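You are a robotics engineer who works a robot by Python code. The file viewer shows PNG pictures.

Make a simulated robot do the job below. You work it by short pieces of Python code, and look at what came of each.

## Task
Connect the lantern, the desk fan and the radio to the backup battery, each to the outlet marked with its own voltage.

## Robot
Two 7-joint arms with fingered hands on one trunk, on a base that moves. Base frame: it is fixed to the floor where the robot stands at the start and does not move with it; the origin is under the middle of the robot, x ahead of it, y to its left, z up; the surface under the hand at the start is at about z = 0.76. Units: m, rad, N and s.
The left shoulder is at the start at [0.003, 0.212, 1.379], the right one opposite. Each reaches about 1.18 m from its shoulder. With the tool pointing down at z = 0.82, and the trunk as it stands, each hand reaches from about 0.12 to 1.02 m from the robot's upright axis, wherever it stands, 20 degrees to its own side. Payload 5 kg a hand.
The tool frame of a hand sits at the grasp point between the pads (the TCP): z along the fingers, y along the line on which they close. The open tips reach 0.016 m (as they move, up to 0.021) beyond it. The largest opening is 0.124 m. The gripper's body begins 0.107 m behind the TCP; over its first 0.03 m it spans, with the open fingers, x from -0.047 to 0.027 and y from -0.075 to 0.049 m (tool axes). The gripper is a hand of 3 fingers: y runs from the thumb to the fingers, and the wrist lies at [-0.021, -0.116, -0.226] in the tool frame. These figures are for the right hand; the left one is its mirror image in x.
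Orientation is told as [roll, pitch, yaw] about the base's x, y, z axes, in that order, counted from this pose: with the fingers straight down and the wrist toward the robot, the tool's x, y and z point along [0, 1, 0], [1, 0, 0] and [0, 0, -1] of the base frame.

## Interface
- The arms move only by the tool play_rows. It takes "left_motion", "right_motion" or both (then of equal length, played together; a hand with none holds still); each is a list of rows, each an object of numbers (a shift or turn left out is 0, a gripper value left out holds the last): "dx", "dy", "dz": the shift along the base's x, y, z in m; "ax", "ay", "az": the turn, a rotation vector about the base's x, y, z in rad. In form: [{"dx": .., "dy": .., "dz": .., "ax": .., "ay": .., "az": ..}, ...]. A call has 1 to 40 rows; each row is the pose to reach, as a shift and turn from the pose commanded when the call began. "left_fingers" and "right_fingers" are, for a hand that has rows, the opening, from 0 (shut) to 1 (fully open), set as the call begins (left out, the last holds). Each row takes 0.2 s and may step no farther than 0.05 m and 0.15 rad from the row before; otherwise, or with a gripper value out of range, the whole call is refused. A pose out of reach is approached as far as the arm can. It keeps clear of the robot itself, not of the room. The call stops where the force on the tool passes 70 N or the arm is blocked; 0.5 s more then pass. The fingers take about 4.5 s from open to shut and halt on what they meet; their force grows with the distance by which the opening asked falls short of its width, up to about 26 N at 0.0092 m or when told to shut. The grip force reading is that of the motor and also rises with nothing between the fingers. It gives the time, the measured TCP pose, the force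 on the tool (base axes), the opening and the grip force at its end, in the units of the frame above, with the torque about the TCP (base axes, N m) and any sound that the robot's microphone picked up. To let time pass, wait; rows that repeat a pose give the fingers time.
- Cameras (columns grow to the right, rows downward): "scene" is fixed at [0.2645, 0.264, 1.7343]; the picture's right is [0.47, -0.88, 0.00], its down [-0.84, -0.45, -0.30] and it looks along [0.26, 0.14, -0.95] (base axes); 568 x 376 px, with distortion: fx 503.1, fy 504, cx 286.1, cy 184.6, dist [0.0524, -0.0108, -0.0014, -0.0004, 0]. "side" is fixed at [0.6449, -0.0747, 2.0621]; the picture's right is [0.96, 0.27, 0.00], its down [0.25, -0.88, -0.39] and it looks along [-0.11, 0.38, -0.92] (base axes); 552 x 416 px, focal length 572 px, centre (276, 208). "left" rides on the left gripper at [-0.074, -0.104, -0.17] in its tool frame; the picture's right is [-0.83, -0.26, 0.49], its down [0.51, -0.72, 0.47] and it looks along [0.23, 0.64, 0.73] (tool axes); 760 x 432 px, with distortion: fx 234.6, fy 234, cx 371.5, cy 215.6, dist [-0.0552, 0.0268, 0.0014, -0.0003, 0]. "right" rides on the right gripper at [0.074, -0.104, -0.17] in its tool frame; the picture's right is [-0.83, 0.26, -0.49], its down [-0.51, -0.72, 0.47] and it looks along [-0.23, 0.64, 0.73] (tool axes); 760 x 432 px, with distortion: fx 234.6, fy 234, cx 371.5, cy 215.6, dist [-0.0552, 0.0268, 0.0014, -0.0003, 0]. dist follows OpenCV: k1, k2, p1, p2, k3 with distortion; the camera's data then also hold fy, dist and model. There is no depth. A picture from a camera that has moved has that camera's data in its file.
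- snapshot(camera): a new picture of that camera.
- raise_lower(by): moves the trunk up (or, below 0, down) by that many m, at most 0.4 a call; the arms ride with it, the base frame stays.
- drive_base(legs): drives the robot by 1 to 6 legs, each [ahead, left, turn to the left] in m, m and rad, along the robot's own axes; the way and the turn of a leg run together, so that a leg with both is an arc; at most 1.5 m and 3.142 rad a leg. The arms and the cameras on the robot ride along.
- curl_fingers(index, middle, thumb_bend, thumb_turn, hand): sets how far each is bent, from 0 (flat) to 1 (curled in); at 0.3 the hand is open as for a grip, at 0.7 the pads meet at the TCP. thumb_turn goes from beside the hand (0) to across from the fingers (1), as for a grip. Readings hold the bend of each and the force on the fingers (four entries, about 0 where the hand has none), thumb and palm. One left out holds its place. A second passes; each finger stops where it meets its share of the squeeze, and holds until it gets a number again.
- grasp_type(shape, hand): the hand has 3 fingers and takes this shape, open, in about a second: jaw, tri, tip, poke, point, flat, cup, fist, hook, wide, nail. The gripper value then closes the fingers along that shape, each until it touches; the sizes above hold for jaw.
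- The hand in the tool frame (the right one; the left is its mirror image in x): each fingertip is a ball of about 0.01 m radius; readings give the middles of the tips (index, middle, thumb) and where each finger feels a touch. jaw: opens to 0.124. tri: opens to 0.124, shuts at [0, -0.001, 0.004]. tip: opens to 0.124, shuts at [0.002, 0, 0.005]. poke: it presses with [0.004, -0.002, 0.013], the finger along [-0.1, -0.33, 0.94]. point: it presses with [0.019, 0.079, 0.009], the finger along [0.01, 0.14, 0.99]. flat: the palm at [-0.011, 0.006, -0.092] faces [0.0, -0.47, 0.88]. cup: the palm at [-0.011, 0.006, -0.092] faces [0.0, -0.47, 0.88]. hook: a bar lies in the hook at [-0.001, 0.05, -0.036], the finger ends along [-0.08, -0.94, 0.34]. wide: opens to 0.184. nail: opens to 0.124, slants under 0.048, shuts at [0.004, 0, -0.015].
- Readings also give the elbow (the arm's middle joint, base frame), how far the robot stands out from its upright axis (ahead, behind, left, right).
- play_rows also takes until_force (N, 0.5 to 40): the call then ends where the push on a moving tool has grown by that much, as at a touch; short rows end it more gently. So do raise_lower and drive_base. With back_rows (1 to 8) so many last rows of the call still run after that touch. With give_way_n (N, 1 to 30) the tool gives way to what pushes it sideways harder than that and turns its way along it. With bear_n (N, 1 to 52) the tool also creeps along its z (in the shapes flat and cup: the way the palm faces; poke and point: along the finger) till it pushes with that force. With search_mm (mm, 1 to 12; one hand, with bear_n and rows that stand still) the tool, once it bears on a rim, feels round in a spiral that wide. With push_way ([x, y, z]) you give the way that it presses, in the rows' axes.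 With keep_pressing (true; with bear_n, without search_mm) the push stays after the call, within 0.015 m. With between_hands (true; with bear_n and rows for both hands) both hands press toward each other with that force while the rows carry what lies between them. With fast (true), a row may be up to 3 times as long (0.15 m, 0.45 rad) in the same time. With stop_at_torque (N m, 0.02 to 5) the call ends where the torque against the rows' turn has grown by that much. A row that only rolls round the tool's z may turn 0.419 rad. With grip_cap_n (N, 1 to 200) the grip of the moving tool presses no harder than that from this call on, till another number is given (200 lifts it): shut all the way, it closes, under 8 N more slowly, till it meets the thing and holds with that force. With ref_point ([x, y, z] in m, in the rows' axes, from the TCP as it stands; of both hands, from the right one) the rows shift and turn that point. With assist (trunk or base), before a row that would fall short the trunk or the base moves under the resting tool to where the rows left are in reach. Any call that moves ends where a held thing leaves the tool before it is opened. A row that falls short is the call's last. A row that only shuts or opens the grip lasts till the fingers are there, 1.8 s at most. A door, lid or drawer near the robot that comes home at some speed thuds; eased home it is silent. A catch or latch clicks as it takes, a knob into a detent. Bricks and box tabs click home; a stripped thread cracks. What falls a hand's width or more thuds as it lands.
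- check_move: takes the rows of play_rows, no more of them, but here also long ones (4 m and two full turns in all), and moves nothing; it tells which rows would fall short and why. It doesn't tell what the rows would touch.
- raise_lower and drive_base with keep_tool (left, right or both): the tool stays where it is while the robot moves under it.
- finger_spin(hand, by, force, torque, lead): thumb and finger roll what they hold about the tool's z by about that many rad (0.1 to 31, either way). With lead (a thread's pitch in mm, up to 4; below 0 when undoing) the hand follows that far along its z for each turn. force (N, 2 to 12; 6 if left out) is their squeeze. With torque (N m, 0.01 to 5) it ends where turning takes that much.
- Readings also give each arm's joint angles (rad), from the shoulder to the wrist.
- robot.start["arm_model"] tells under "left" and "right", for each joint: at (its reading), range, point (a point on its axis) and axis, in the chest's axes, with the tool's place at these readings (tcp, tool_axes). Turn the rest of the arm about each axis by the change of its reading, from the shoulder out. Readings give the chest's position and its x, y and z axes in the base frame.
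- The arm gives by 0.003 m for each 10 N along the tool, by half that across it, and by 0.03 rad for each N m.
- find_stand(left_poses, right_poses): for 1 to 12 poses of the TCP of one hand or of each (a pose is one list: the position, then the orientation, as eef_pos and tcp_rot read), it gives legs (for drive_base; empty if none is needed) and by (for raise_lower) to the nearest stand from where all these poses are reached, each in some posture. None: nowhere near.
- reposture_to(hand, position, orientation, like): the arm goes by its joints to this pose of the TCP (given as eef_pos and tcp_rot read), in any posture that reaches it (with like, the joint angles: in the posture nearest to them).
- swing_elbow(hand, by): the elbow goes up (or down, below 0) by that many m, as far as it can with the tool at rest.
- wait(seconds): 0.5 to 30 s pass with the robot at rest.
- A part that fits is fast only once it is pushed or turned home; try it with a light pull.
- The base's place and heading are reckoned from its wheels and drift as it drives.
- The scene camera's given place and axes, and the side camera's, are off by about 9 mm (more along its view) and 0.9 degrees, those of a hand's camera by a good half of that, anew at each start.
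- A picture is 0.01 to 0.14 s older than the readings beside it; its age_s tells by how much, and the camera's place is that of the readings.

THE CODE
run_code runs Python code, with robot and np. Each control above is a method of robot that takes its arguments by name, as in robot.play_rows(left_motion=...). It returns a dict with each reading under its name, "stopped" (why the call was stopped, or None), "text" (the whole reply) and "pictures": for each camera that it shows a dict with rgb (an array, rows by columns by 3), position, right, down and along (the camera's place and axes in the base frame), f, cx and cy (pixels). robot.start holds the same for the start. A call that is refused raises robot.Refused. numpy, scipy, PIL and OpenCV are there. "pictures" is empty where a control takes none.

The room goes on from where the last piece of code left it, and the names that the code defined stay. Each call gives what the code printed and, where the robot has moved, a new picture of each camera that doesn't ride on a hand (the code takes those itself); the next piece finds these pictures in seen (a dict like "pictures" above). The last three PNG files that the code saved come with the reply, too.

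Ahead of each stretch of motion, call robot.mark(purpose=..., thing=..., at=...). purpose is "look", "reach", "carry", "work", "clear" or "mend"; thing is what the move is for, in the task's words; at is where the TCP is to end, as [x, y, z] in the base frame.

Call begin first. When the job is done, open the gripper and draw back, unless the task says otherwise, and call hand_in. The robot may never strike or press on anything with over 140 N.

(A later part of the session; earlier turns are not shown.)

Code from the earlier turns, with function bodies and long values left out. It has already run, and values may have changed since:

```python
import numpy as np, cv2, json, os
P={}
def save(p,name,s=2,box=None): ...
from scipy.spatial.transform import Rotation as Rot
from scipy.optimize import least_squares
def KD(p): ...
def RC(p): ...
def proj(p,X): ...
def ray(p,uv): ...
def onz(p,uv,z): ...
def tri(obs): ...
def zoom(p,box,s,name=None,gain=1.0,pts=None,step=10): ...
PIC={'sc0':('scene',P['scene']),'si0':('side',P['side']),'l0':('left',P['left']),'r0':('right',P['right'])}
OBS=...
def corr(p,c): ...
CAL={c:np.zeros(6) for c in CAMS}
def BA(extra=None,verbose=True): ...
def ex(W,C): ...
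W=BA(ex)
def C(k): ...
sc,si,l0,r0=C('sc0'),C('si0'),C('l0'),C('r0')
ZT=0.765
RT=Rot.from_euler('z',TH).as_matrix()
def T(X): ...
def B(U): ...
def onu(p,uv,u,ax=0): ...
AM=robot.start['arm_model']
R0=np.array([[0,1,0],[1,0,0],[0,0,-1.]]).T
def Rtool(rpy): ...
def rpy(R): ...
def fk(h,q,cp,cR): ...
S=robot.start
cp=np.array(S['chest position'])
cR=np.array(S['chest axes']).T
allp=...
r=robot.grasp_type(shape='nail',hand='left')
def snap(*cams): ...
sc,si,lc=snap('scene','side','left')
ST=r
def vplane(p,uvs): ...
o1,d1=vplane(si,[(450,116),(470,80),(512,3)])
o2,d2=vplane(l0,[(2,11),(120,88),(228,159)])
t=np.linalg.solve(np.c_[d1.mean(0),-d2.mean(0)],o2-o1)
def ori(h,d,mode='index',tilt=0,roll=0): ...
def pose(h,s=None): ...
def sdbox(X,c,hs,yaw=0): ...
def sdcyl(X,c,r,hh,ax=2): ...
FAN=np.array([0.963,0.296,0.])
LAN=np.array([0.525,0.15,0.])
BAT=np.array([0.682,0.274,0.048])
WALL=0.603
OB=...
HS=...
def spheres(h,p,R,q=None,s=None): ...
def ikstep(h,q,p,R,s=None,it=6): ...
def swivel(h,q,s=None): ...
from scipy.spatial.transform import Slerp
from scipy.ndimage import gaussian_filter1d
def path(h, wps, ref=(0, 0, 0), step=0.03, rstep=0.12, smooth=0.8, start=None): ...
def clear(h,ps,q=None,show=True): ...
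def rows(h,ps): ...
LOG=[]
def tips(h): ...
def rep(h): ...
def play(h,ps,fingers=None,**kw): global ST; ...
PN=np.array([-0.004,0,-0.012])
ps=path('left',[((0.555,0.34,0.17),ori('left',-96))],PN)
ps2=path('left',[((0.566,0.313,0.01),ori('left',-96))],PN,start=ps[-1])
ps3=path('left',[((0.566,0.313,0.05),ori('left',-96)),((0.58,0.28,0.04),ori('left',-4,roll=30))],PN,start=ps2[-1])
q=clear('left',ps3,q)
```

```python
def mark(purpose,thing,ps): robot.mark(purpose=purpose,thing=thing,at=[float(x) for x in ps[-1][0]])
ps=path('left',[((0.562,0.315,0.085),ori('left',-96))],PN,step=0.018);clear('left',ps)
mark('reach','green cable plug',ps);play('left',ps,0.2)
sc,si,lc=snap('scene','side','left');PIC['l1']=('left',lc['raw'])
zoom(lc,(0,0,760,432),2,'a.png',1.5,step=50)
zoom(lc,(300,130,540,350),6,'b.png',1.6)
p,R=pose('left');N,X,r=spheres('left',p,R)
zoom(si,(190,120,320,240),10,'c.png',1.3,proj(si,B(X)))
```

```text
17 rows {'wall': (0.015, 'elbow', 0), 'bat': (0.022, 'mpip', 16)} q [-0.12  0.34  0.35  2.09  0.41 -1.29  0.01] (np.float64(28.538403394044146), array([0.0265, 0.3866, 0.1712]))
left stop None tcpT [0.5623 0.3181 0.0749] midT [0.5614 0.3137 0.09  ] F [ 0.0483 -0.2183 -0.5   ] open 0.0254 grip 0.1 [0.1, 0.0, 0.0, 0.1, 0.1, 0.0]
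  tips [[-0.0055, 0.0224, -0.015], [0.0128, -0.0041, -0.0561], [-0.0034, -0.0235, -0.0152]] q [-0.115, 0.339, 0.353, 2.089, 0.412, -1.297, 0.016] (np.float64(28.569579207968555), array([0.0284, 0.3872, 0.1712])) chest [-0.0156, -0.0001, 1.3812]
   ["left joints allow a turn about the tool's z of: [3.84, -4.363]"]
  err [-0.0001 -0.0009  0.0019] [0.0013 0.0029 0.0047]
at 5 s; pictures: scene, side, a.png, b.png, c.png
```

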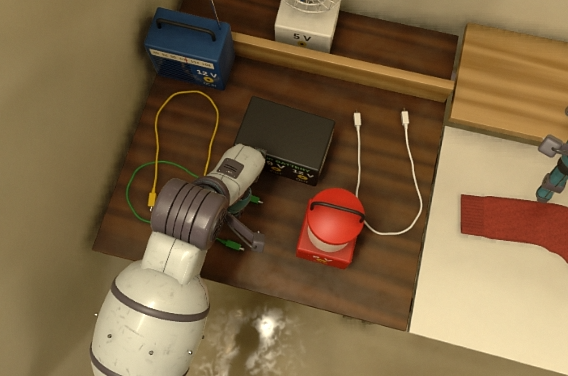

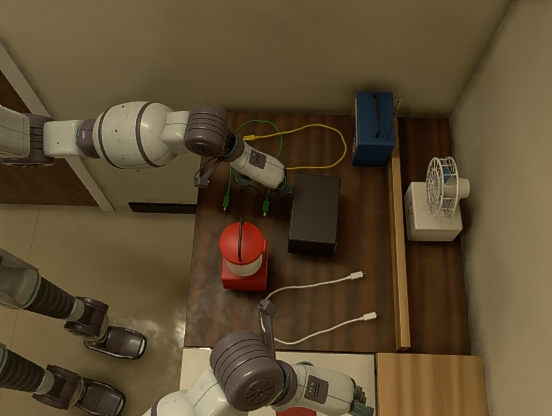

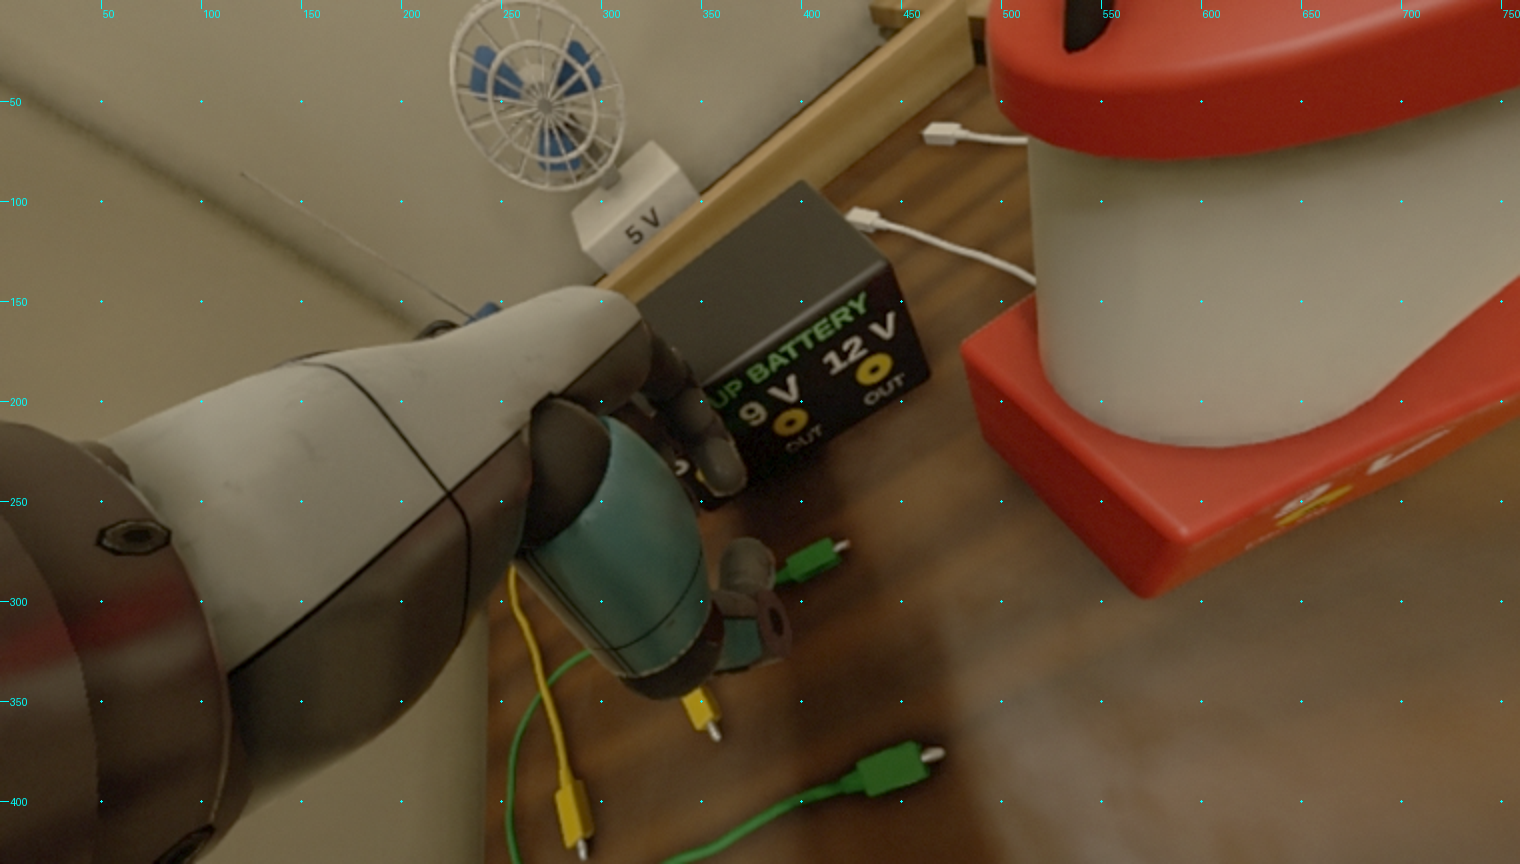

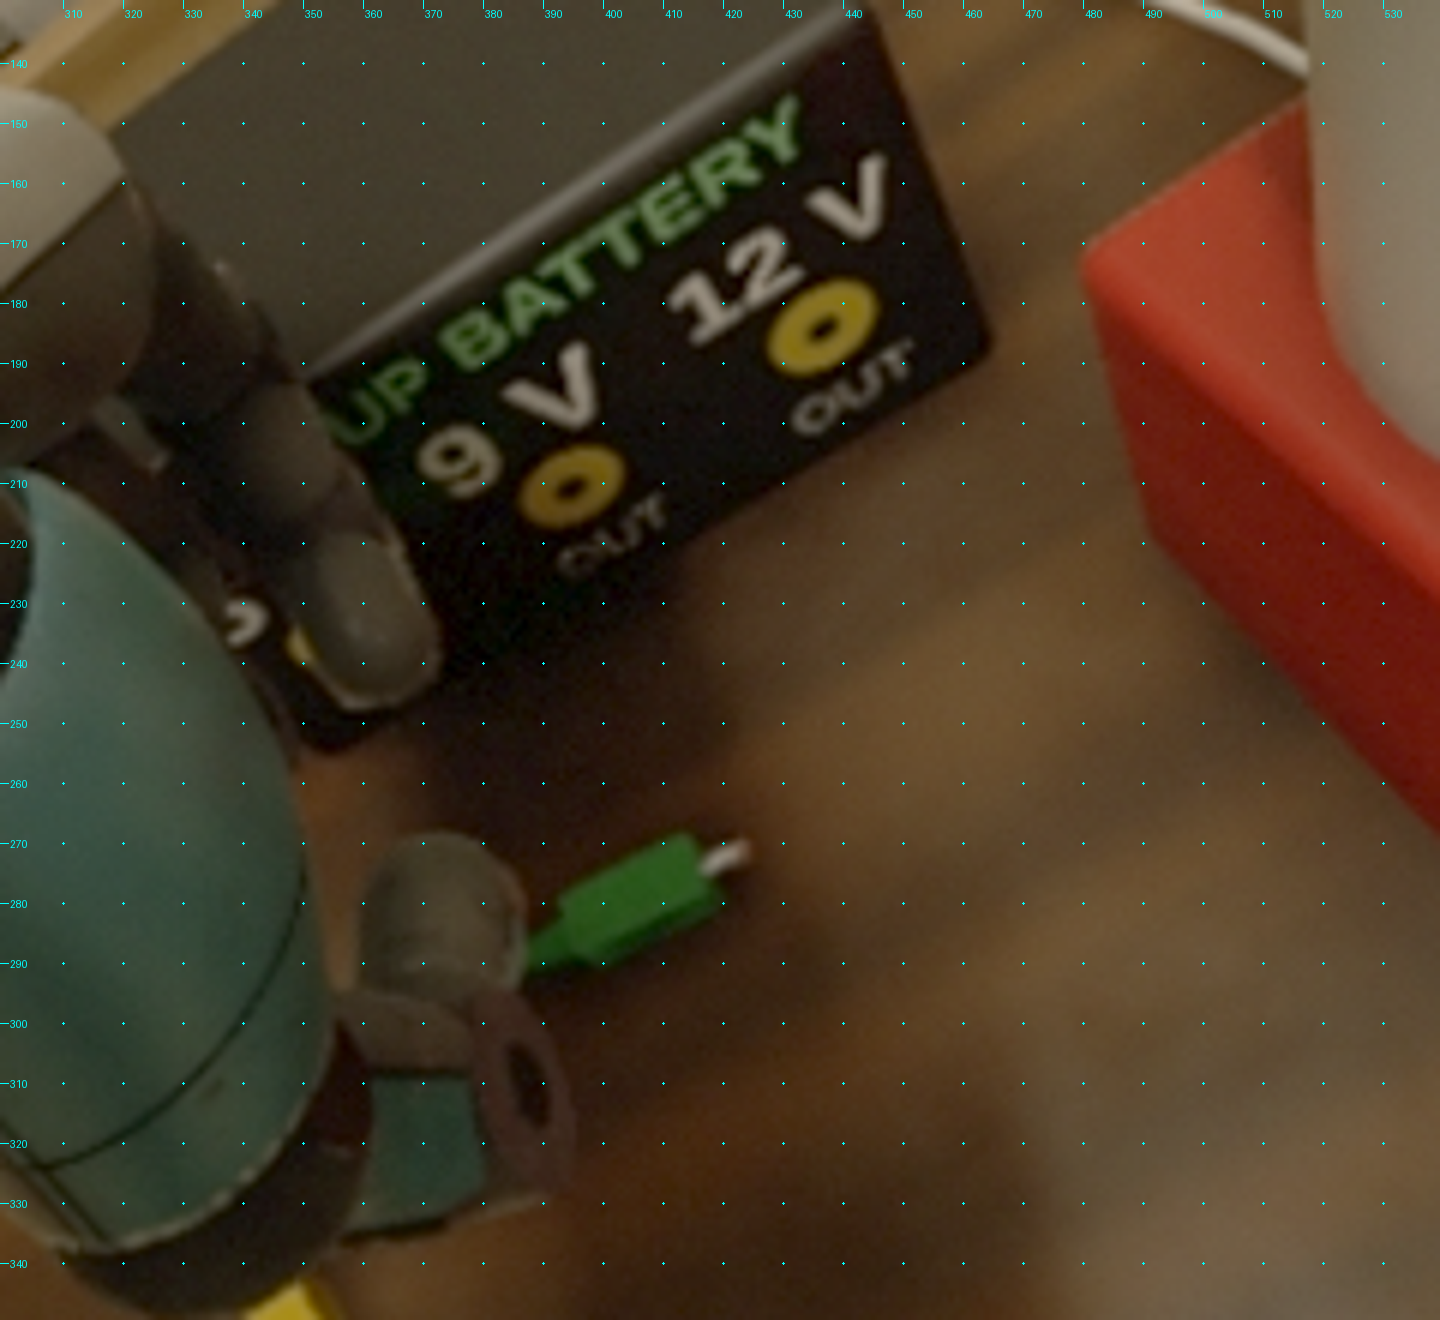

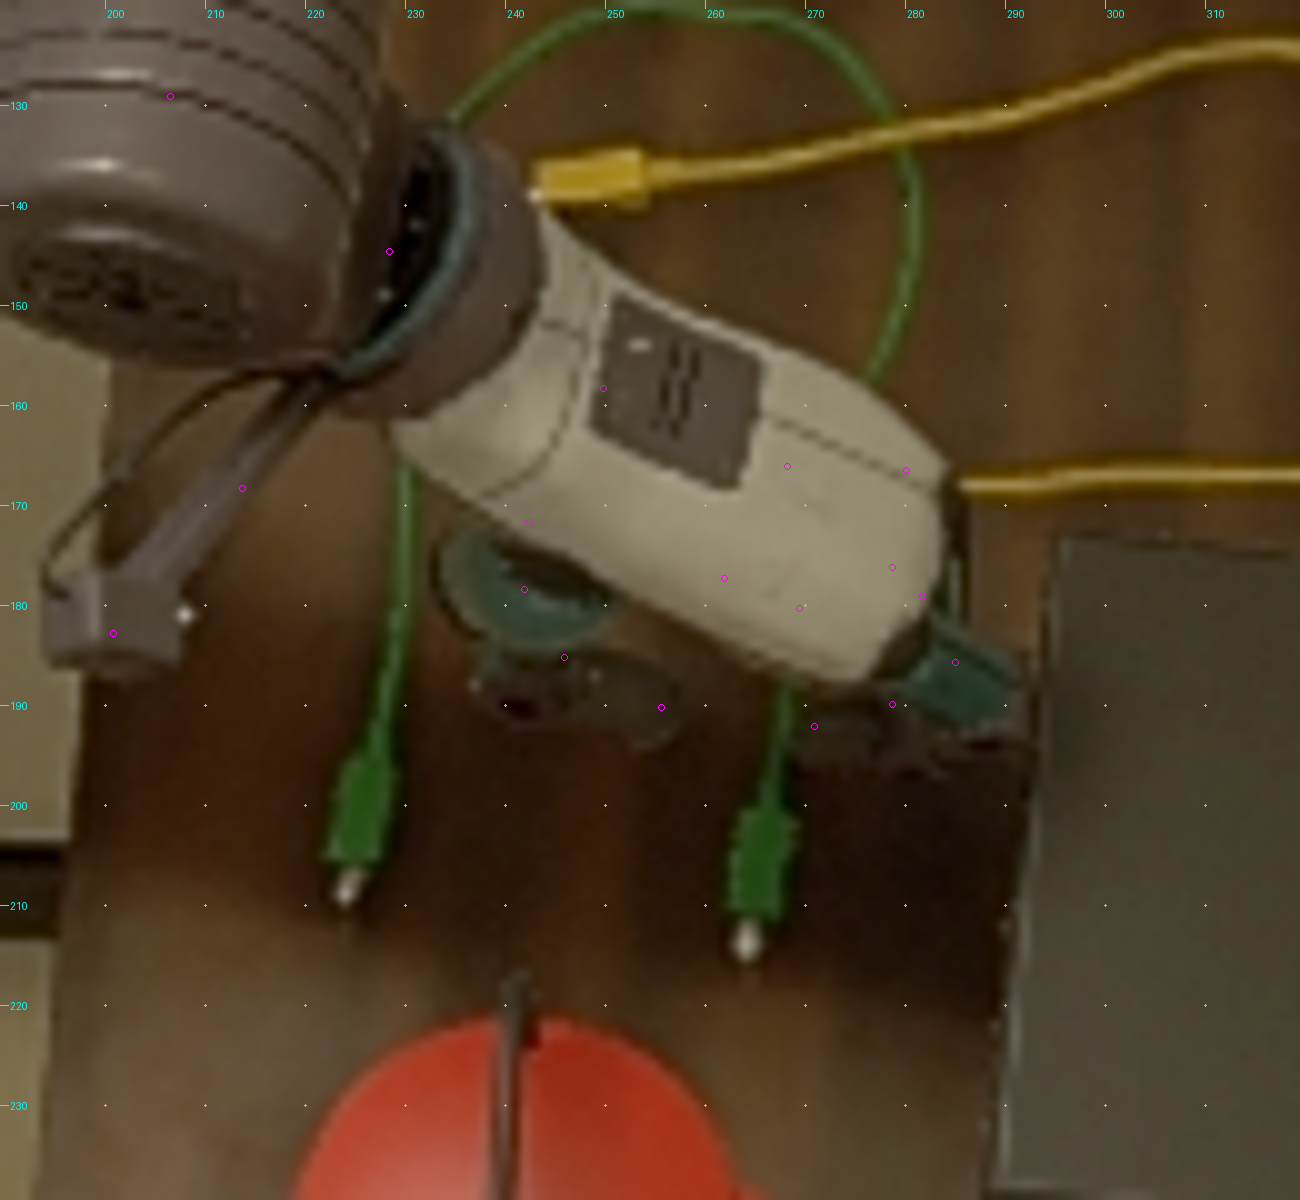

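```python
l1=lc
pts=proj(l1,np.array(list(W.values())))
zoom(l1,(240,250,490,432),6,'a.png',1.6,pts)
zoom(l1,(210,0,520,150),5,'b.png',1.6,pts)
zoom(l1,(470,140,760,320),5,'c.png',1.5,pts)
def ring(p,uv,rad):
    a=p['rgb'].astype(float);y=np.minimum(a[...,0],a[...,1]*1.3)-a[...,2]*1.6
    H,Wd=y.shape;vv,uu=np.mgrid[:H,:Wd];m=(uu-uv[0])**2+(vv-uv[1])**2<rad**2
    s=8;x0,y0=int(uv[0]-rad-2),int(uv[1]-rad-2);n=int(2*rad+5)
    lo=np.percentile(y[m],25);hi=np.percentile(y[m],93)
    c=cv2.resize(np.where(m,y,lo)[y0:y0+n,x0:x0+n],None,fx=s,fy=s,interpolation=cv2.INTER_CUBIC)
    cs,_=cv2.findContours((c>(lo+hi)/2).astype(np.uint8),cv2.RETR_EXTERNAL,cv2.CHAIN_APPROX_NONE)
    e=cv2.fitEllipse(max(cs,key=len));return np.array([(e[0][0]+.5)/s-.5+x0,(e[0][1]+.5)/s-.5+y0]),np.array(e[1])/s
for k,rad,ns in [('sc0',8,['B5','B9','B12','R']),('l0',8,['B5','B9','B12','R']),('l1',14,['B9','B12'])]:
    for n in ns: print(k,n,ring(C(k),proj(C(k),W[n]),rad),OBS[n].get(k))
```

```text
sc0 B5 (array([249.1561, 160.0178]), array([ 4.127 , 10.6877])) (249.1, 160)
sc0 B9 (array([275.6941, 168.4793]), array([ 4.2303, 11.1632])) (275.5, 168.5)
sc0 B12 (array([302.0367, 176.8287]), array([ 4.543 , 10.8723])) (302.2, 177)
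sc0 R (array([208.0023,  79.2168]), array([ 6.1434, 10.7275])) (208, 79)
l0 B5 (array([458.5527, 244.9016]), array([ 5.7851, 10.8549])) (458.7, 245)
l0 B9 (array([480.898 , 227.9612]), array([ 5.8151, 11.1027])) (481, 228.3)
l0 B12 (array([503.5457, 210.6829]), array([ 5.6839, 11.1606])) (503.7, 210.8)
l0 R (array([376.5   , 239.1127]), array([6.316, 8.646])) (376.3, 239.2)
l1 B9 (array([395.0897, 210.28  ]), array([11.2793, 17.4252])) None
l1 B12 (array([436.5939, 184.0275]), array([11.979 , 19.1612])) None
at 5 s; pictures: a.png, b.png, c.png
```

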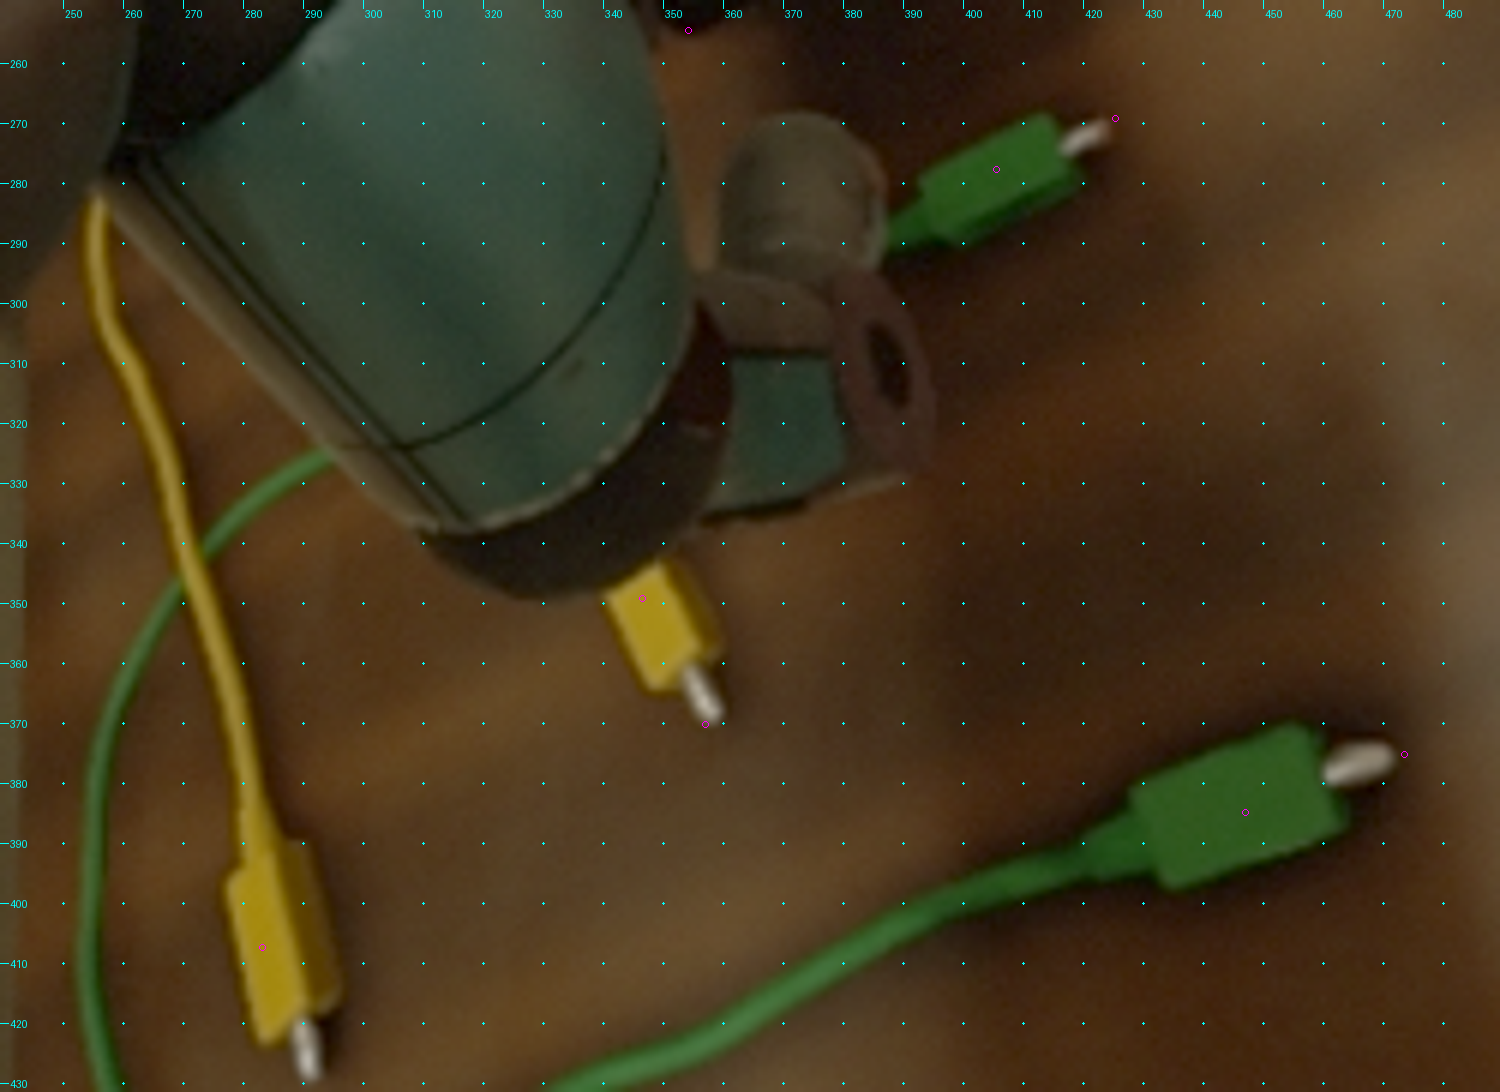

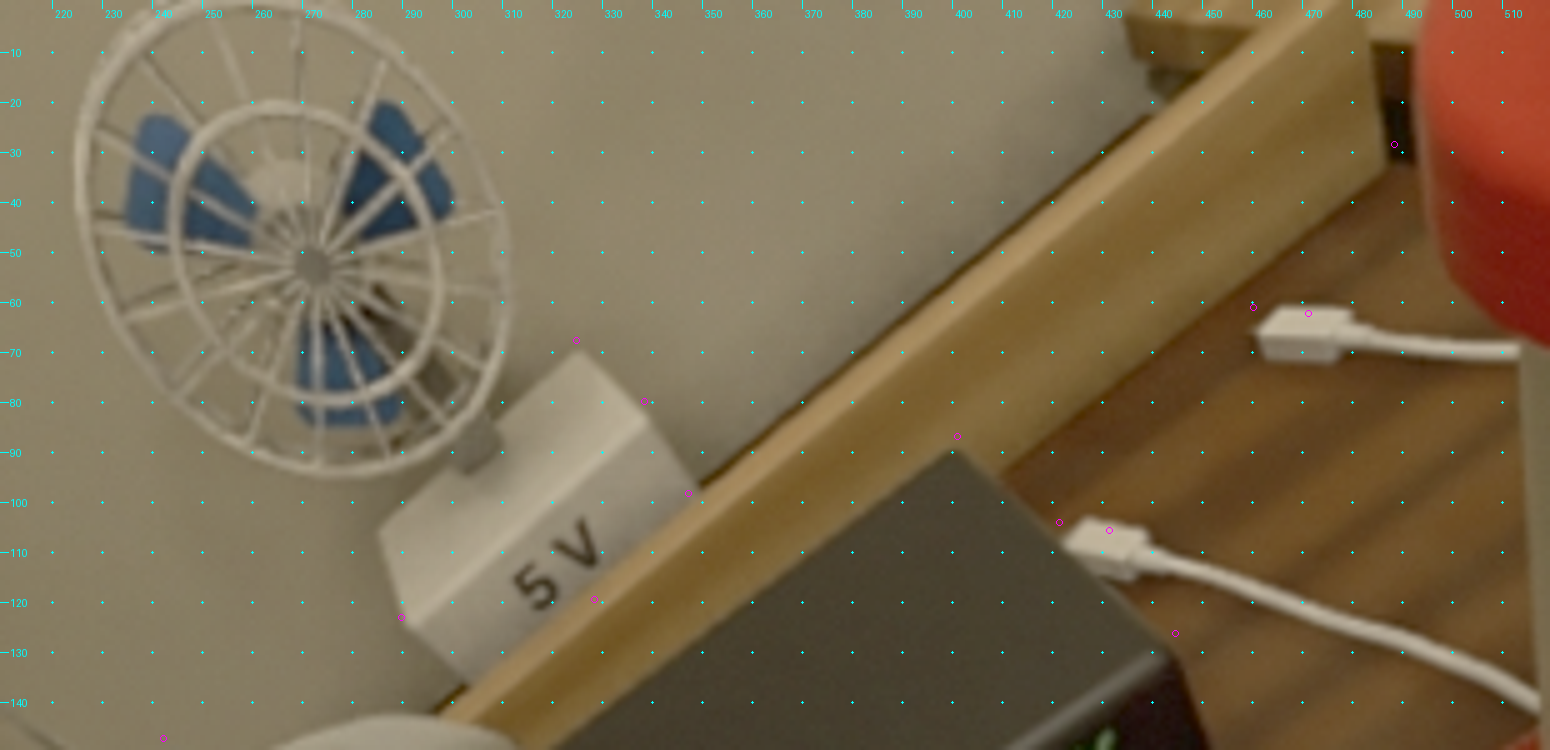

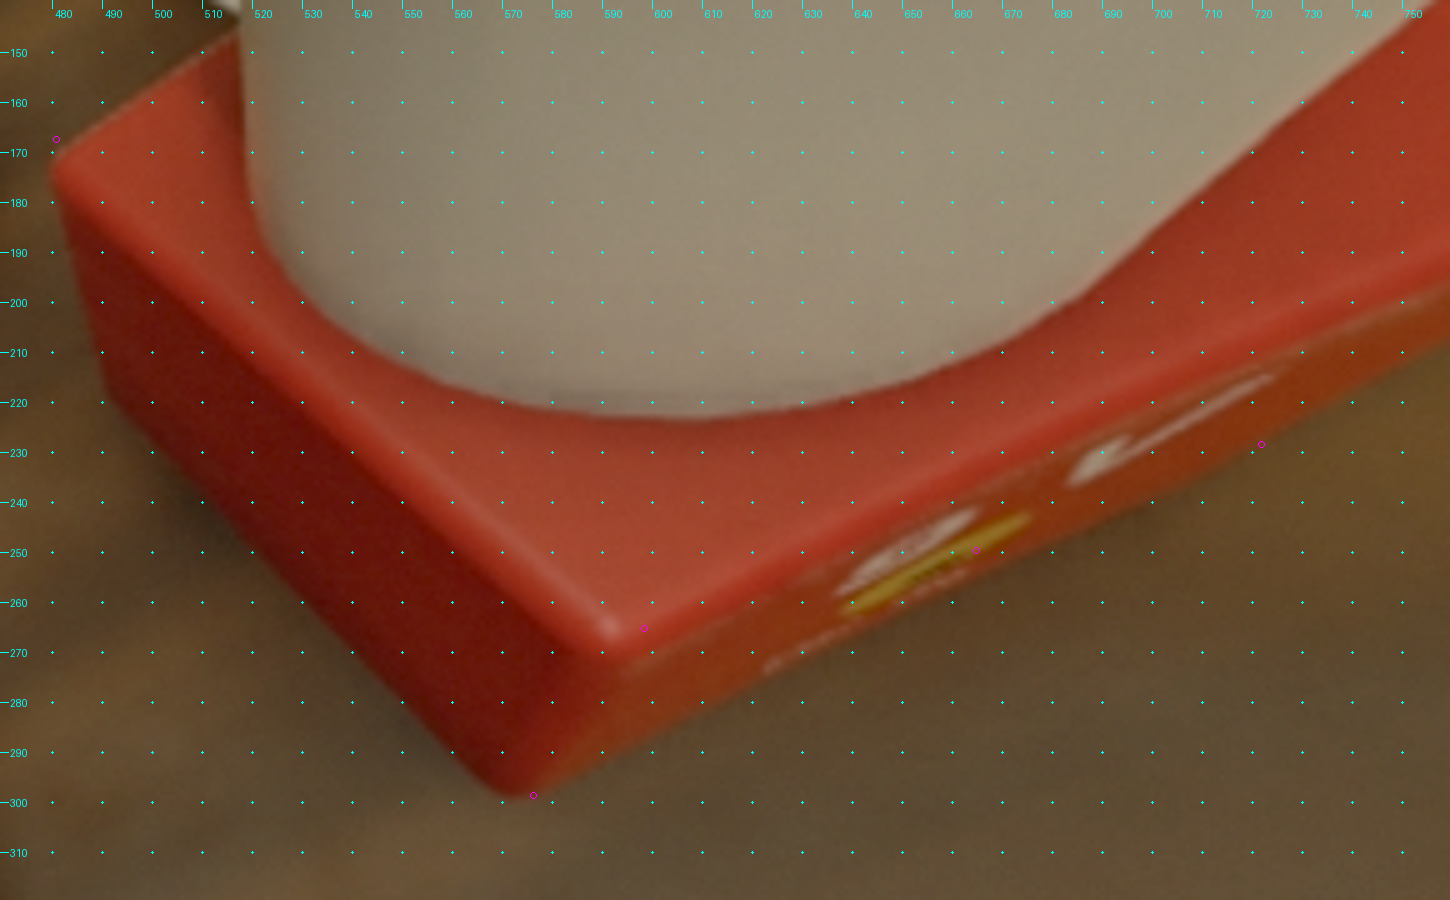

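```python
for k,rad,ns in [('sc0',8,['B5','B9','B12','R']),('l0',8,['B5','B9','B12','R']),('l1',14,['B9','B12'])]:
    for n in ns: OBS[n][k]=tuple(ring(C(k),proj(C(k),W[n]),rad)[0])
OBS['B9']['l1']=(394.8,210.6);OBS['B12']['l1']=(436.5,184.2)
for n,uv in {'G2':(405.8,279.6),'G2t':(424.3,270.7),'G1':(445.9,383.8),'G1t':(471.8,375),'Y1':(286.5,406.3),'Y1t':(291.6,429.8),'Y2t':(358.7,370),'W2':(470.5,66.3),'W1':(430.7,109.3),'railb':(487,33),'bBR':(400.3,89),'bFR':(443.7,130.5),'bFRb':(465.3,187.7),'bFLb':(354,255.7),'fFR':(339,83),'fBR':(325.2,69),'fFL':(290.5,125),'lBL':(479.3,172),'lFL':(592,268),'lFLb':(571.5,300),'L':(657.5,252),'lh1':(541,19)}.items(): OBS[n]['l1']=uv
OBS['hub']={'l1':(272,53),'l0':(369,129.5),'si0':(433,187.5)}
OBS['antt']={'l1':(120,86),'si0':(400,99.5)}
p,R=pose('left');f=np.array(ST['left_fingertips'])
print(proj(l1,p+R@f[0]),proj(l1,p+R@f[2]))
print((l1['raw']['position']-p)@R, R.T@RC(l1['raw']))
p0,R0_=pose('left',robot.start);print((P['left']['position']-p0)@R0_, R0_.T@RC(P['left']))
KN=[('l1',p+R@f[0],(361.7,236.8),1.0),('l1',p+R@f[2],(372.7,281.5),1.0)]
def ex(W,Cc):
    z=np.array([W[n][2] for n in ['Y1','Y2','G1','G2','W1','W2']])
    zb=np.array([W[n][2] for n in ['bFL','bFR','bBL','bBR']])
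    zs=np.array([W[n][2] for n in ['B5','B9','B12']])
    k=np.concatenate([(proj(corr(PIC[k][1],Cc[PIC[k][0]]),X)-uv)/s for k,X,uv,s in KN])
    return np.r_[(z-z.mean())/.0005,(zb-zb.mean())/.001,(zs-zs.mean())/.0002,k]
W=BA(ex,False);print(CAL)
def showW(ns=None):
    for n in ns or W: print(n,T(W[n]),[round(float(np.linalg.norm(proj(C(k),W[n])-uv)),1) for k,uv in OBS[n].items()])
showW();print([proj(C(k),X)-uv for k,X,uv,s in KN])
r=robot.snapshot(camera='left');print(r.keys(), r['text'])
```

```text
[359.6939 234.3065] [371.1541 282.9935]
[-0.0717 -0.1028 -0.1683] [[-0.8303  0.5079  0.2294]
 [-0.2639 -0.7208  0.6409]
 [ 0.4909  0.4716  0.7325]]
[-0.0733 -0.1034 -0.1701] [[-0.8314  0.5057  0.2302]
 [-0.261  -0.7213  0.6415]
 [ 0.4905  0.4733  0.7317]]
{'scene': array([ 0.0074,  0.0017, -0.0082, -0.0032,  0.0036, -0.0052]), 'side': array([-0.0047,  0.0019, -0.0171, -0.0071,  0.0041, -0.0046]), 'left': array([-0.0006, -0.0034, -0.0026, -0.0079, -0.0152,  0.003 ]), 'right': array([ 0.0014,  0.0026, -0.0039, -0.0023, -0.0039,  0.007 ])}
Y1 [0.5126 0.5054 0.0043] [0.3, 0.4, 0.3, 0.4]
Y1t [0.4898 0.4998 0.0059] [0.3, 0.3, 0.1, 0.2]
Y2 [0.532  0.4076 0.0042] [0.3, 0.3, 0.5]
Y2t [0.5085 0.4022 0.0045] [0.1, 0.1, 0.4, 0.2]
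G1 [0.4649 0.3236 0.0042] [0.2, 0.1, 0.5, 0.1]
G1t [0.4622 0.3004 0.0027] [0.4, 0.3, 0.1, 0.1]
G2 [0.565  0.3133 0.0041] [0.2, 0.2, 0.4, 0.1]
G2t [0.5627 0.2903 0.0024] [0.1, 0.4, 0.1, 0.2]
W1 [0.7871 0.1454 0.0037] [0.3, 0.1, 0.2, 0.4]
W2 [0.8158 0.0488 0.0036] [0.2, 0.1, 0.2, 0.2, 0.9]
W1t [0.8097 0.1515 0.0032] [0.2, 0.3, 0.2]
W2t [0.8374 0.0547 0.0051] [0.2, 0.4, 0.4]
B5 [0.6303 0.3342 0.0395] [0.1, 0.1]
B9 [0.6264 0.2791 0.0395] [0.2, 0.1, 0.1]
B12 [0.6225 0.2245 0.0395] [0.0, 0.2, 0.1]
R [0.7773 0.4629 0.044 ] [0.1, 0.1]
F [0.9107 0.2973 0.0393] [0.2, 0.1, 0.4]
bFL [0.6351 0.3613 0.0969] [0.4, 0.6, 0.3]
bFR [0.6235 0.196  0.0958] [0.6, 0.3, 0.2, 0.3]
bBL [0.7409 0.3555 0.0955] [0.1, 0.3, 0.6]
bBR [0.7291 0.1891 0.0966] [0.6, 0.6, 0.8, 0.3]
bFRb [0.6231 0.196  0.001 ] [0.3, 0.1, 0.1, 0.2]
bFLb [0.6328 0.3619 0.0045] [0.4, 0.3, 0.0]
lFL [0.4756 0.1995 0.086 ] [0.5, 0.4, 0.2]
lFR [0.4749 0.1028 0.0819] [1.1, 0.7, 0.8]
lBL [0.5726 0.1989 0.082 ] [0.6, 0.2, 0.1, 0.3]
lFLb [0.4748 0.1996 0.0012] [0.2, 0.1, 0.1]
lFRb [0.4746 0.1014 0.0018] [0.1, 0.1]
L [0.4731 0.1514 0.0408] [0.1, 0.5, 0.1]
lh1 [0.5235 0.1908 0.1978] [0.5, 0.4, 0.5, 0.2]
lh2 [0.5231 0.1103 0.1987] [0.3, 0.2, 0.1]
rFR [0.7817 0.4358 0.1185] [0.2, 0.2]
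rFL [0.7807 0.5807 0.121 ] [0.1, 0.1]
rBR [0.8674 0.4362 0.1196] [0.1, 0.1]
rBL [0.8692 0.5839 0.1166] [0.0, 0.0]
rFRb [0.7811 0.4354 0.0043] [0.2, 0.2, 0.3]
ant [0.8508 0.4498 0.1196] [0.0, 0.0]
fFR [0.9149 0.2378 0.0821] [0.3, 0.2, 0.1, 0.9, 0.2]
fFL [0.9101 0.3567 0.084 ] [0.1, 0.1, 0.3, 0.1]
fBR [1.0219 0.2408 0.0835] [0.3, 0.3, 0.2]
fBRb [1.0209 0.24   0.0016] [0.2, 0.1]
railb [ 0.874  -0.0268 -0.0033] [0.2, 0.1, 0.7, 0.3]
railt [ 0.8733 -0.0269  0.0556] [0.1, 0.3, 0.3]
tFL [0.3914 0.5839 0.003 ] [0.0, 0.1]
sock [ 0.6805 -0.0922 -0.0022] [0.4, 0.1, 0.4]
hub [0.9346 0.2972 0.1802] [0.4, 2.0, 0.4]
antt [0.8515 0.4588 0.271 ] [0.2, 0.5]
[array([-0.1639, -1.7729]), array([0.0595, 0.5473])]
dict_keys(['stopped', 'text', 'taken', 'pictures']) taken
at 5 s; pictures: none, as the robot has not moved
```

```python
p0,R0_=pose('right',robot.start);print((P['right']['position']-p0)@R0_, R0_.T@RC(P['right']))
Mx=np.diag([-1,1,1.])
# mount from the commanded start pose (rpy 0)
Rl=R0.T@RC(P['left']);Rr=R0.T@RC(P['right']);print(Rl,Mx@Rr@Mx)
MR={'left':Rot.from_matrix([pose('left',robot.start)[1].T@RC(P['left']),Mx@R0_.T@RC(P['right'])@Mx]).mean().as_matrix()};MR['right']=Mx@MR['left']@Mx
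MP={'left':np.array([-0.0738,-0.1036,-0.1701])};MP['right']=Mx@MP['left']
def campose(h,c=None):
    raw=(c or snap(h))['raw'];R=RC(raw)@MR[h].T;return raw['position']-R@MP[h],R
for i in range(3):
    p,R=campose('left');print(T(p),(p-ps[-1][0])@RT,Rot.from_matrix(R@ps[-1][1].T).as_rotvec())
p,R=campose('left',l1);print(T(p),(p-ps[-1][0])@RT,Rot.from_matrix(R@ps[-1][1].T).as_rotvec())
lc=snap('left');print(ring(lc,(436.5,184),14),ring(l1,(436.5,184),14))
```

```text
[ 0.0752 -0.1028 -0.1701] [[-0.8294 -0.5083 -0.2317]
 [ 0.2623 -0.7206  0.6418]
 [-0.4932  0.4715  0.7311]]
[[-0.8307  0.5069  0.2303]
 [-0.2624 -0.7213  0.641 ]
 [ 0.491   0.4721  0.7321]] [[-0.8299  0.5078  0.231 ]
 [-0.2623 -0.7206  0.6418]
 [ 0.4923  0.472   0.7313]]
[0.5632 0.3198 0.0729] [ 0.0008  0.0009 -0.0001] [-0.0003  0.0046  0.003 ]
[0.5632 0.3198 0.0729] [ 0.0008  0.0009 -0.0001] [-0.0003  0.0046  0.003 ]
[0.5632 0.3198 0.0729] [ 0.0008  0.0009 -0.0001] [-0.0003  0.0046  0.003 ]
[0.5632 0.3198 0.0729] [ 0.0008  0.0009 -0.0001] [-0.0003  0.0046  0.003 ]
(array([436.5964, 184.0319]), array([11.9346, 19.0693])) (array([436.5964, 184.0276]), array([11.9707, 19.1499]))
at 5 s; pictures: none, as the robot has not moved
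```

```python
rc=snap('right')
print(rc['raw']['position'],P['right']['position'],Rot.from_matrix(RC(rc['raw'])@RC(P['right']).T).as_rotvec())
print(ST['right_eef_pos'],ST['right_tcp_rot'],robot.start['right_eef_pos'],robot.start['right_tcp_rot'],ST['robot x, y, heading'])
g=lambda p:cv2.cvtColor(p['rgb'],cv2.COLOR_RGB2GRAY).astype(np.float32)[100:400,50:330]
print(cv2.phaseCorrelate(g(rc),g(P['right'])))
for h in ['left','right']:
    pts,axs,tcp,Rt=fk(h,ST[h+'_joint angles'],np.array(ST['chest position']),np.array(ST['chest axes']).T);print(h,tcp,ST[h+'_eef_pos'],campose(h)[0])
print(ST['text'])
```

```text
[0.593  0.0997 1.2068] [0.5931 0.0998 1.2066] [ 0.0001 -0.0004  0.0001]
[0.6958, 0.0247, 1.0367] [0.001, 0.0, 0.0] [0.6959, 0.0248, 1.0364] [0.001, 0.0, 0.0] [0.0009, -0.0005, 0.005]
((0.10541543642312945, -0.046041221600319204), 0.9814728781029031)
left [0.4687 0.4469 0.84  ] [0.4679, 0.4455, 0.8399] [0.4683 0.4474 0.8379]
right [0.6963 0.0265 1.0382] [0.6958, 0.0247, 1.0367] [0.6967 0.0259 1.0368]
time: 4.8
left_eef_pos: [0.4679, 0.4455, 0.8399]
left_tcp_rot: [0.001, 0.003, 0.146]
left_force: [0.1, -0.2, -0.5]
left_moment: [-0.01, 0.03, 0.0]
left_opening: 0.0254
left_finger_force: 0.1
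left_shape: nail
left_bend: [0.72, 0.93, 0.5, 1.0]
left_finger forces: [0.1, 0.0, 0.0, 0.1, 0.1, 0.0]
left_fingertips: [[-0.0055, 0.0224, -0.015], [0.0128, -0.0041, -0.0561], [-0.0034, -0.0235, -0.0152]]
left_joint angles: [-0.115, 0.339, 0.353, 2.089, 0.412, -1.297, 0.016]
left_elbow: [-0.0663, 0.3803, 0.9366]
right_eef_pos: [0.6958, 0.0247, 1.0367]
right_tcp_rot: [0.001, 0.0, 0.0]
right_force: [-0.3, 0.4, 0.9]
right_moment: [-0.03, 0.0, 0.0]
right_opening: 0.1238
right_finger_force: 0.1
right_shape: jaw
right_bend: [0.3, 0.3, 0.3, 0.97]
right_finger forces: [0.0, 0.1, 0.1, 0.0, 0.0, 0.0]
right_fingertips: [[0.0087, 0.0709, 0.0046], [-0.0152, 0.0718, 0.0047], [0.0004, -0.0721, 0.0015]]
right_joint angles: [0.986, 0.347, -0.925, 1.808, 0.386, -1.655, 0.949]
right_elbow: [0.3663, -0.3476, 1.0976]
left joints allow a turn about the tool's z of: [3.84, -4.363]
trunk travel left (down, up): [-0.563, 0.0]
robot x, y, heading: [0.0009, -0.0005, 0.005]
stands out: [0.791, 0.26, 0.518, 0.435]
chest position: [-0.0156, -0.0001, 1.3812]
chest axes: [[0.9929, 0.0, -0.119], [0.0, 1.0, 0.0001], [0.119, -0.0001, 0.9929]]
at 5 s; pictures: none, as the robot has not moved
```

```python
_pc={}
def pose(h,s=None):
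    if s is not None: return np.array(s[h+'_eef_pos']),Rtool(s[h+'_tcp_rot'])
    return campose(h)
p,R=campose('left',l1);f=np.array(ST['left_fingertips'])
KN=[('l1',p+R@f[0],(361.7,236.8),1.5),('l1',p+R@f[2],(372.7,281.5),1.5)]
def ex(W,Cc):
    z=np.array([W[n][2] for n in ['Y1','Y2','G1','G2','W1','W2']])
    zb=np.array([W[n][2] for n in ['bFL','bFR','bBL','bBR']])
    zs=np.array([W[n][2] for n in ['B5','B9','B12']]);zo=np.array([W[n][2] for n in ['R','F','L']])
    k=np.concatenate([(proj(corr(PIC[k][1],Cc[PIC[k][0]]),X)-uv)/s for k,X,uv,s in KN])
    return np.r_[(z-z.mean())/.0004,(zb-zb.mean())/.001,(zs-zs.mean())/.0002,(zo-zs.mean())/.0005,k]
W=BA(ex,False);print(CAL);showW();print([proj(C(k),X)-uv for k,X,uv,s in KN])
# plug size from its corners
l1=corr(l1['raw'],CAL['left']);l1['raw']=PIC['l1'][1]
def plugpts(c,d,L,w,t,S): 
    return B(np.array(c)+(np.array(S)*[L/2,w/2,t/2])@Rot.from_euler('z',d,degrees=True).as_matrix().T)
CO={'G2':(-95,[((1,1,1),(413.7,268)),((-1,1,1),(392,279.3)),((-1,-1,-1),(398.5,291)),((1,-1,-1),(420.3,280.3))]),
    'G1':(-96,[((1,1,1),(455.5,369.5)),((-1,1,1),(427.3,381)),((-1,-1,1),(433.7,398.3)),((1,-1,1),(464,387))]),
    'Y1':(-167,[((1,-1,1),(282.7,424)),((-1,-1,1),(276.5,395.7)),((-1,1,-1),(290.3,389)),((1,1,-1),(297,416.5)),((-1,1,1),(283.5,393))])}
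def ff(x):
    r=[]
    for i,(n,(d,cs)) in enumerate(CO.items()):
        c=np.r_[x[3+3*i:5+3*i],T(W[n])[2]]
        r.append((proj(l1,plugpts(c,x[5+3*i],*x[:3],[a for a,_ in cs]))-np.array([b for _,b in cs])).ravel())
    return np.concatenate(r)
s=least_squares(ff,np.r_[.026,.014,.01,np.concatenate([np.r_[T(W[n])[:2],CO[n][0]] for n in CO])]);print(s.x,s.fun.round(1))
```

```text
{'scene': array([ 0.0063,  0.0016, -0.0077, -0.0035,  0.0036, -0.0045]), 'side': array([-0.0048,  0.0016, -0.016 , -0.0068,  0.0041, -0.004 ]), 'left': array([-0.0011, -0.0023, -0.0021, -0.0078, -0.0147,  0.0035]), 'right': array([ 0.0007,  0.0028, -0.0037, -0.0031, -0.0048,  0.0073])}
Y1 [0.5125 0.5067 0.0034] [0.3, 0.4, 0.3, 0.5]
Y1t [0.4896 0.5009 0.0052] [0.3, 0.3, 0.1, 0.2]
Y2 [0.5319 0.4088 0.0033] [0.3, 0.4, 0.5]
Y2t [0.5084 0.4034 0.0038] [0.1, 0.1, 0.4, 0.2]
G1 [0.4647 0.3247 0.0033] [0.2, 0.1, 0.5, 0.2]
G1t [0.462  0.3016 0.002 ] [0.4, 0.3, 0.1, 0.1]
G2 [0.5648 0.3144 0.0033] [0.2, 0.3, 0.4, 0.1]
G2t [0.5624 0.2914 0.0016] [0.1, 0.4, 0.1, 0.2]
W1 [0.7868 0.1463 0.003 ] [0.3, 0.1, 0.2, 0.5]
W2 [0.8154 0.0497 0.003 ] [0.2, 0.1, 0.2, 0.2, 1.0]
W1t [0.8093 0.1524 0.0026] [0.2, 0.3, 0.2]
W2t [0.837  0.0555 0.0044] [0.2, 0.4, 0.4]
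B5 [0.63   0.3352 0.0391] [0.1, 0.1]
B9 [0.626  0.2802 0.0391] [0.2, 0.1, 0.1]
B12 [0.6221 0.2256 0.0391] [0.1, 0.2, 0.1]
R [0.7797 0.4649 0.0391] [0.2, 0.3]
F [0.9103 0.2979 0.039 ] [0.2, 0.1, 0.4]
bFL [0.6349 0.3623 0.0962] [0.4, 0.6, 0.3]
bFR [0.6232 0.197  0.095 ] [0.6, 0.3, 0.2, 0.3]
bBL [0.7407 0.3564 0.0947] [0.1, 0.3, 0.6]
bBR [0.7289 0.1901 0.0958] [0.6, 0.6, 0.8, 0.3]
bFRb [0.6228 0.1971 0.0002] [0.3, 0.1, 0.1, 0.2]
bFLb [0.6326 0.363  0.0037] [0.4, 0.3, 0.0]
lFL [0.4754 0.2006 0.0852] [0.5, 0.4, 0.1]
lFR [0.4745 0.1039 0.0811] [1.1, 0.7, 0.8]
lBL [0.5723 0.1999 0.0812] [0.6, 0.2, 0.1, 0.3]
lFLb [0.4745 0.2007 0.0003] [0.2, 0.1, 0.1]
lFRb [0.4742 0.1025 0.0011] [0.1, 0.1]
L [0.4728 0.1521 0.0392] [0.2, 0.4, 0.2]
lh1 [0.5233 0.1919 0.197 ] [0.5, 0.4, 0.5, 0.2]
lh2 [0.5228 0.1113 0.1979] [0.3, 0.2, 0.1]
rFR [0.7816 0.4367 0.1178] [0.2, 0.2]
rFL [0.7806 0.5816 0.1203] [0.1, 0.2]
rBR [0.8673 0.4371 0.1189] [0.1, 0.1]
rBL [0.8692 0.5847 0.1159] [0.0, 0.0]
rFRb [0.781  0.4363 0.0035] [0.2, 0.2, 0.3]
ant [0.8507 0.4506 0.1189] [0.0, 0.0]
fFR [0.9147 0.2387 0.0814] [0.2, 0.3, 0.1, 0.9, 0.2]
fFL [0.91   0.3576 0.0831] [0.2, 0.1, 0.3, 0.1]
fBR [1.0217 0.2416 0.0827] [0.3, 0.3, 0.2]
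fBRb [1.0206 0.2408 0.0009] [0.1, 0.1]
railb [ 0.8736 -0.026  -0.0041] [0.2, 0.1, 0.7, 0.3]
railt [ 0.8729 -0.026   0.0549] [0.1, 0.3, 0.3]
tFL [0.3913 0.5851 0.0024] [0.0, 0.0]
sock [ 0.6801 -0.0914 -0.0031] [0.4, 0.1, 0.4]
hub [0.9344 0.298  0.1794] [0.4, 2.0, 0.4]
antt [0.8514 0.4597 0.2702] [0.2, 0.5]
[array([-0.2567, -1.6917]), array([-0.2488,  0.1813])]
[   0.0278    0.0121    0.0098    0.5644    0.3144  -96.4942    0.4648    0.3244  -94.6078    0.5125    0.5073 -169.4315] [-0.4  0.2 -0.1 -0.2  0.4 -0.1  0.2  0.1  0.6  0.3  0.1  0.5 -0.2 -0.3 -0.5 -0.5 -0.6  0.7  0.4  1.4  0.1  0.8 -0.5 -0.4  0.6 -2.5]
at 5 s; pictures: none, as the robot has not moved
```

```python
def dv(d): return np.array([np.cos(np.radians(d)),np.sin(np.radians(d)),0])
def line(h,shift,n,R=None):
    p,R0_=pose(h);R=R0_ if R is None else R
    return [(p+RT@np.array(shift)*(i+1)/n,R) for i in range(n)]
PN=tips('left');print(PN)
g=np.array([0.5646,0.3144,0.02])-0.003*dv(-96)-0.003*dv(-6)
ps=path('left',[(g,ori('left',-96))],PN,step=0.015)
mark('reach','green cable plug',ps);play('left',ps)
lc=snap('left');PIC['l2']=('left',lc['raw'])
if np.linalg.norm(ST['left_force'])<2.5:
    play('left',line('left',[0,0,-0.018],9),until_force=3)
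p,R=pose('left');print(T(p+R@tips('left')))
sc,si,lc=snap('scene','side','left');PIC['l3']=('left',lc['raw'])
zoom(lc,(280,100,500,350),6,'a.png',1.8,proj(lc,np.array([W[n] for n in ['B5','B9','B12','G2','G2t']])))
zoom(si,(190,140,320,240),10,'b.png',1.6)
```

```text
[-0.0044 -0.0006 -0.0151]
left stop None tcpT [0.5622 0.3217 0.0061] midT [0.5609 0.3176 0.0205] F [-0.0004 -0.4123  0.1   ] open 0.025 grip 0.0 [0.7, 0.1, 0.1, 0.1, 0.0, 0.0]
  tips [[-0.0051, 0.0219, -0.0136], [0.0128, -0.0041, -0.0561], [-0.0034, -0.0235, -0.0152]] q [-0.148, 0.305, 0.326, 1.972, 0.396, -1.133, -0.03] (np.float64(29.105758482163868), array([0.009 , 0.3755, 0.168 ])) chest [-0.0158, 0.0001, 1.3812]
   ["left joints allow a turn about the tool's z of: [3.665, -0.524]"]
  err [-0.0007 -0.0004  0.0012] [-0.0003 -0.0074 -0.0006]
left stop stopped in row 3 (left hand): the force on the tool changed by as much as was asked; the commanded pose now lies on the row's line, as far along as the tool got tcpT [0.5611 0.3217 0.0028] midT [0.5603 0.3173 0.018 ] F [-1.8428  0.4628 -0.9   ] open 0.0262 grip 0.1 [2.4, 0.1, 0.0, 0.1, 0.0, 0.2]
  tips [[-0.0055, 0.0229, -0.0152], [0.0128, -0.0041, -0.0561], [-0.0034, -0.0235, -0.0152]] q [-0.148, 0.305, 0.326, 1.969, 0.396, -1.129, -0.03] (np.float64(29.152626207786142), array([0.009 , 0.3756, 0.168 ])) chest [-0.0157, 0.0001, 1.3812]
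   ["left joints allow a turn about the tool's z of: [3.665, -0.524]", "stopped in row 3 (left hand): the force on the tool changed by as much as was asked; the commanded pose now lies on the row's line, as far along as the tool got"]
  err [-0.0011 -0.      0.0147] [-0.0003  0.0003  0.0017]
[0.5603 0.3173 0.018 ]
at 8 s; pictures: scene, side, a.png, b.png
```

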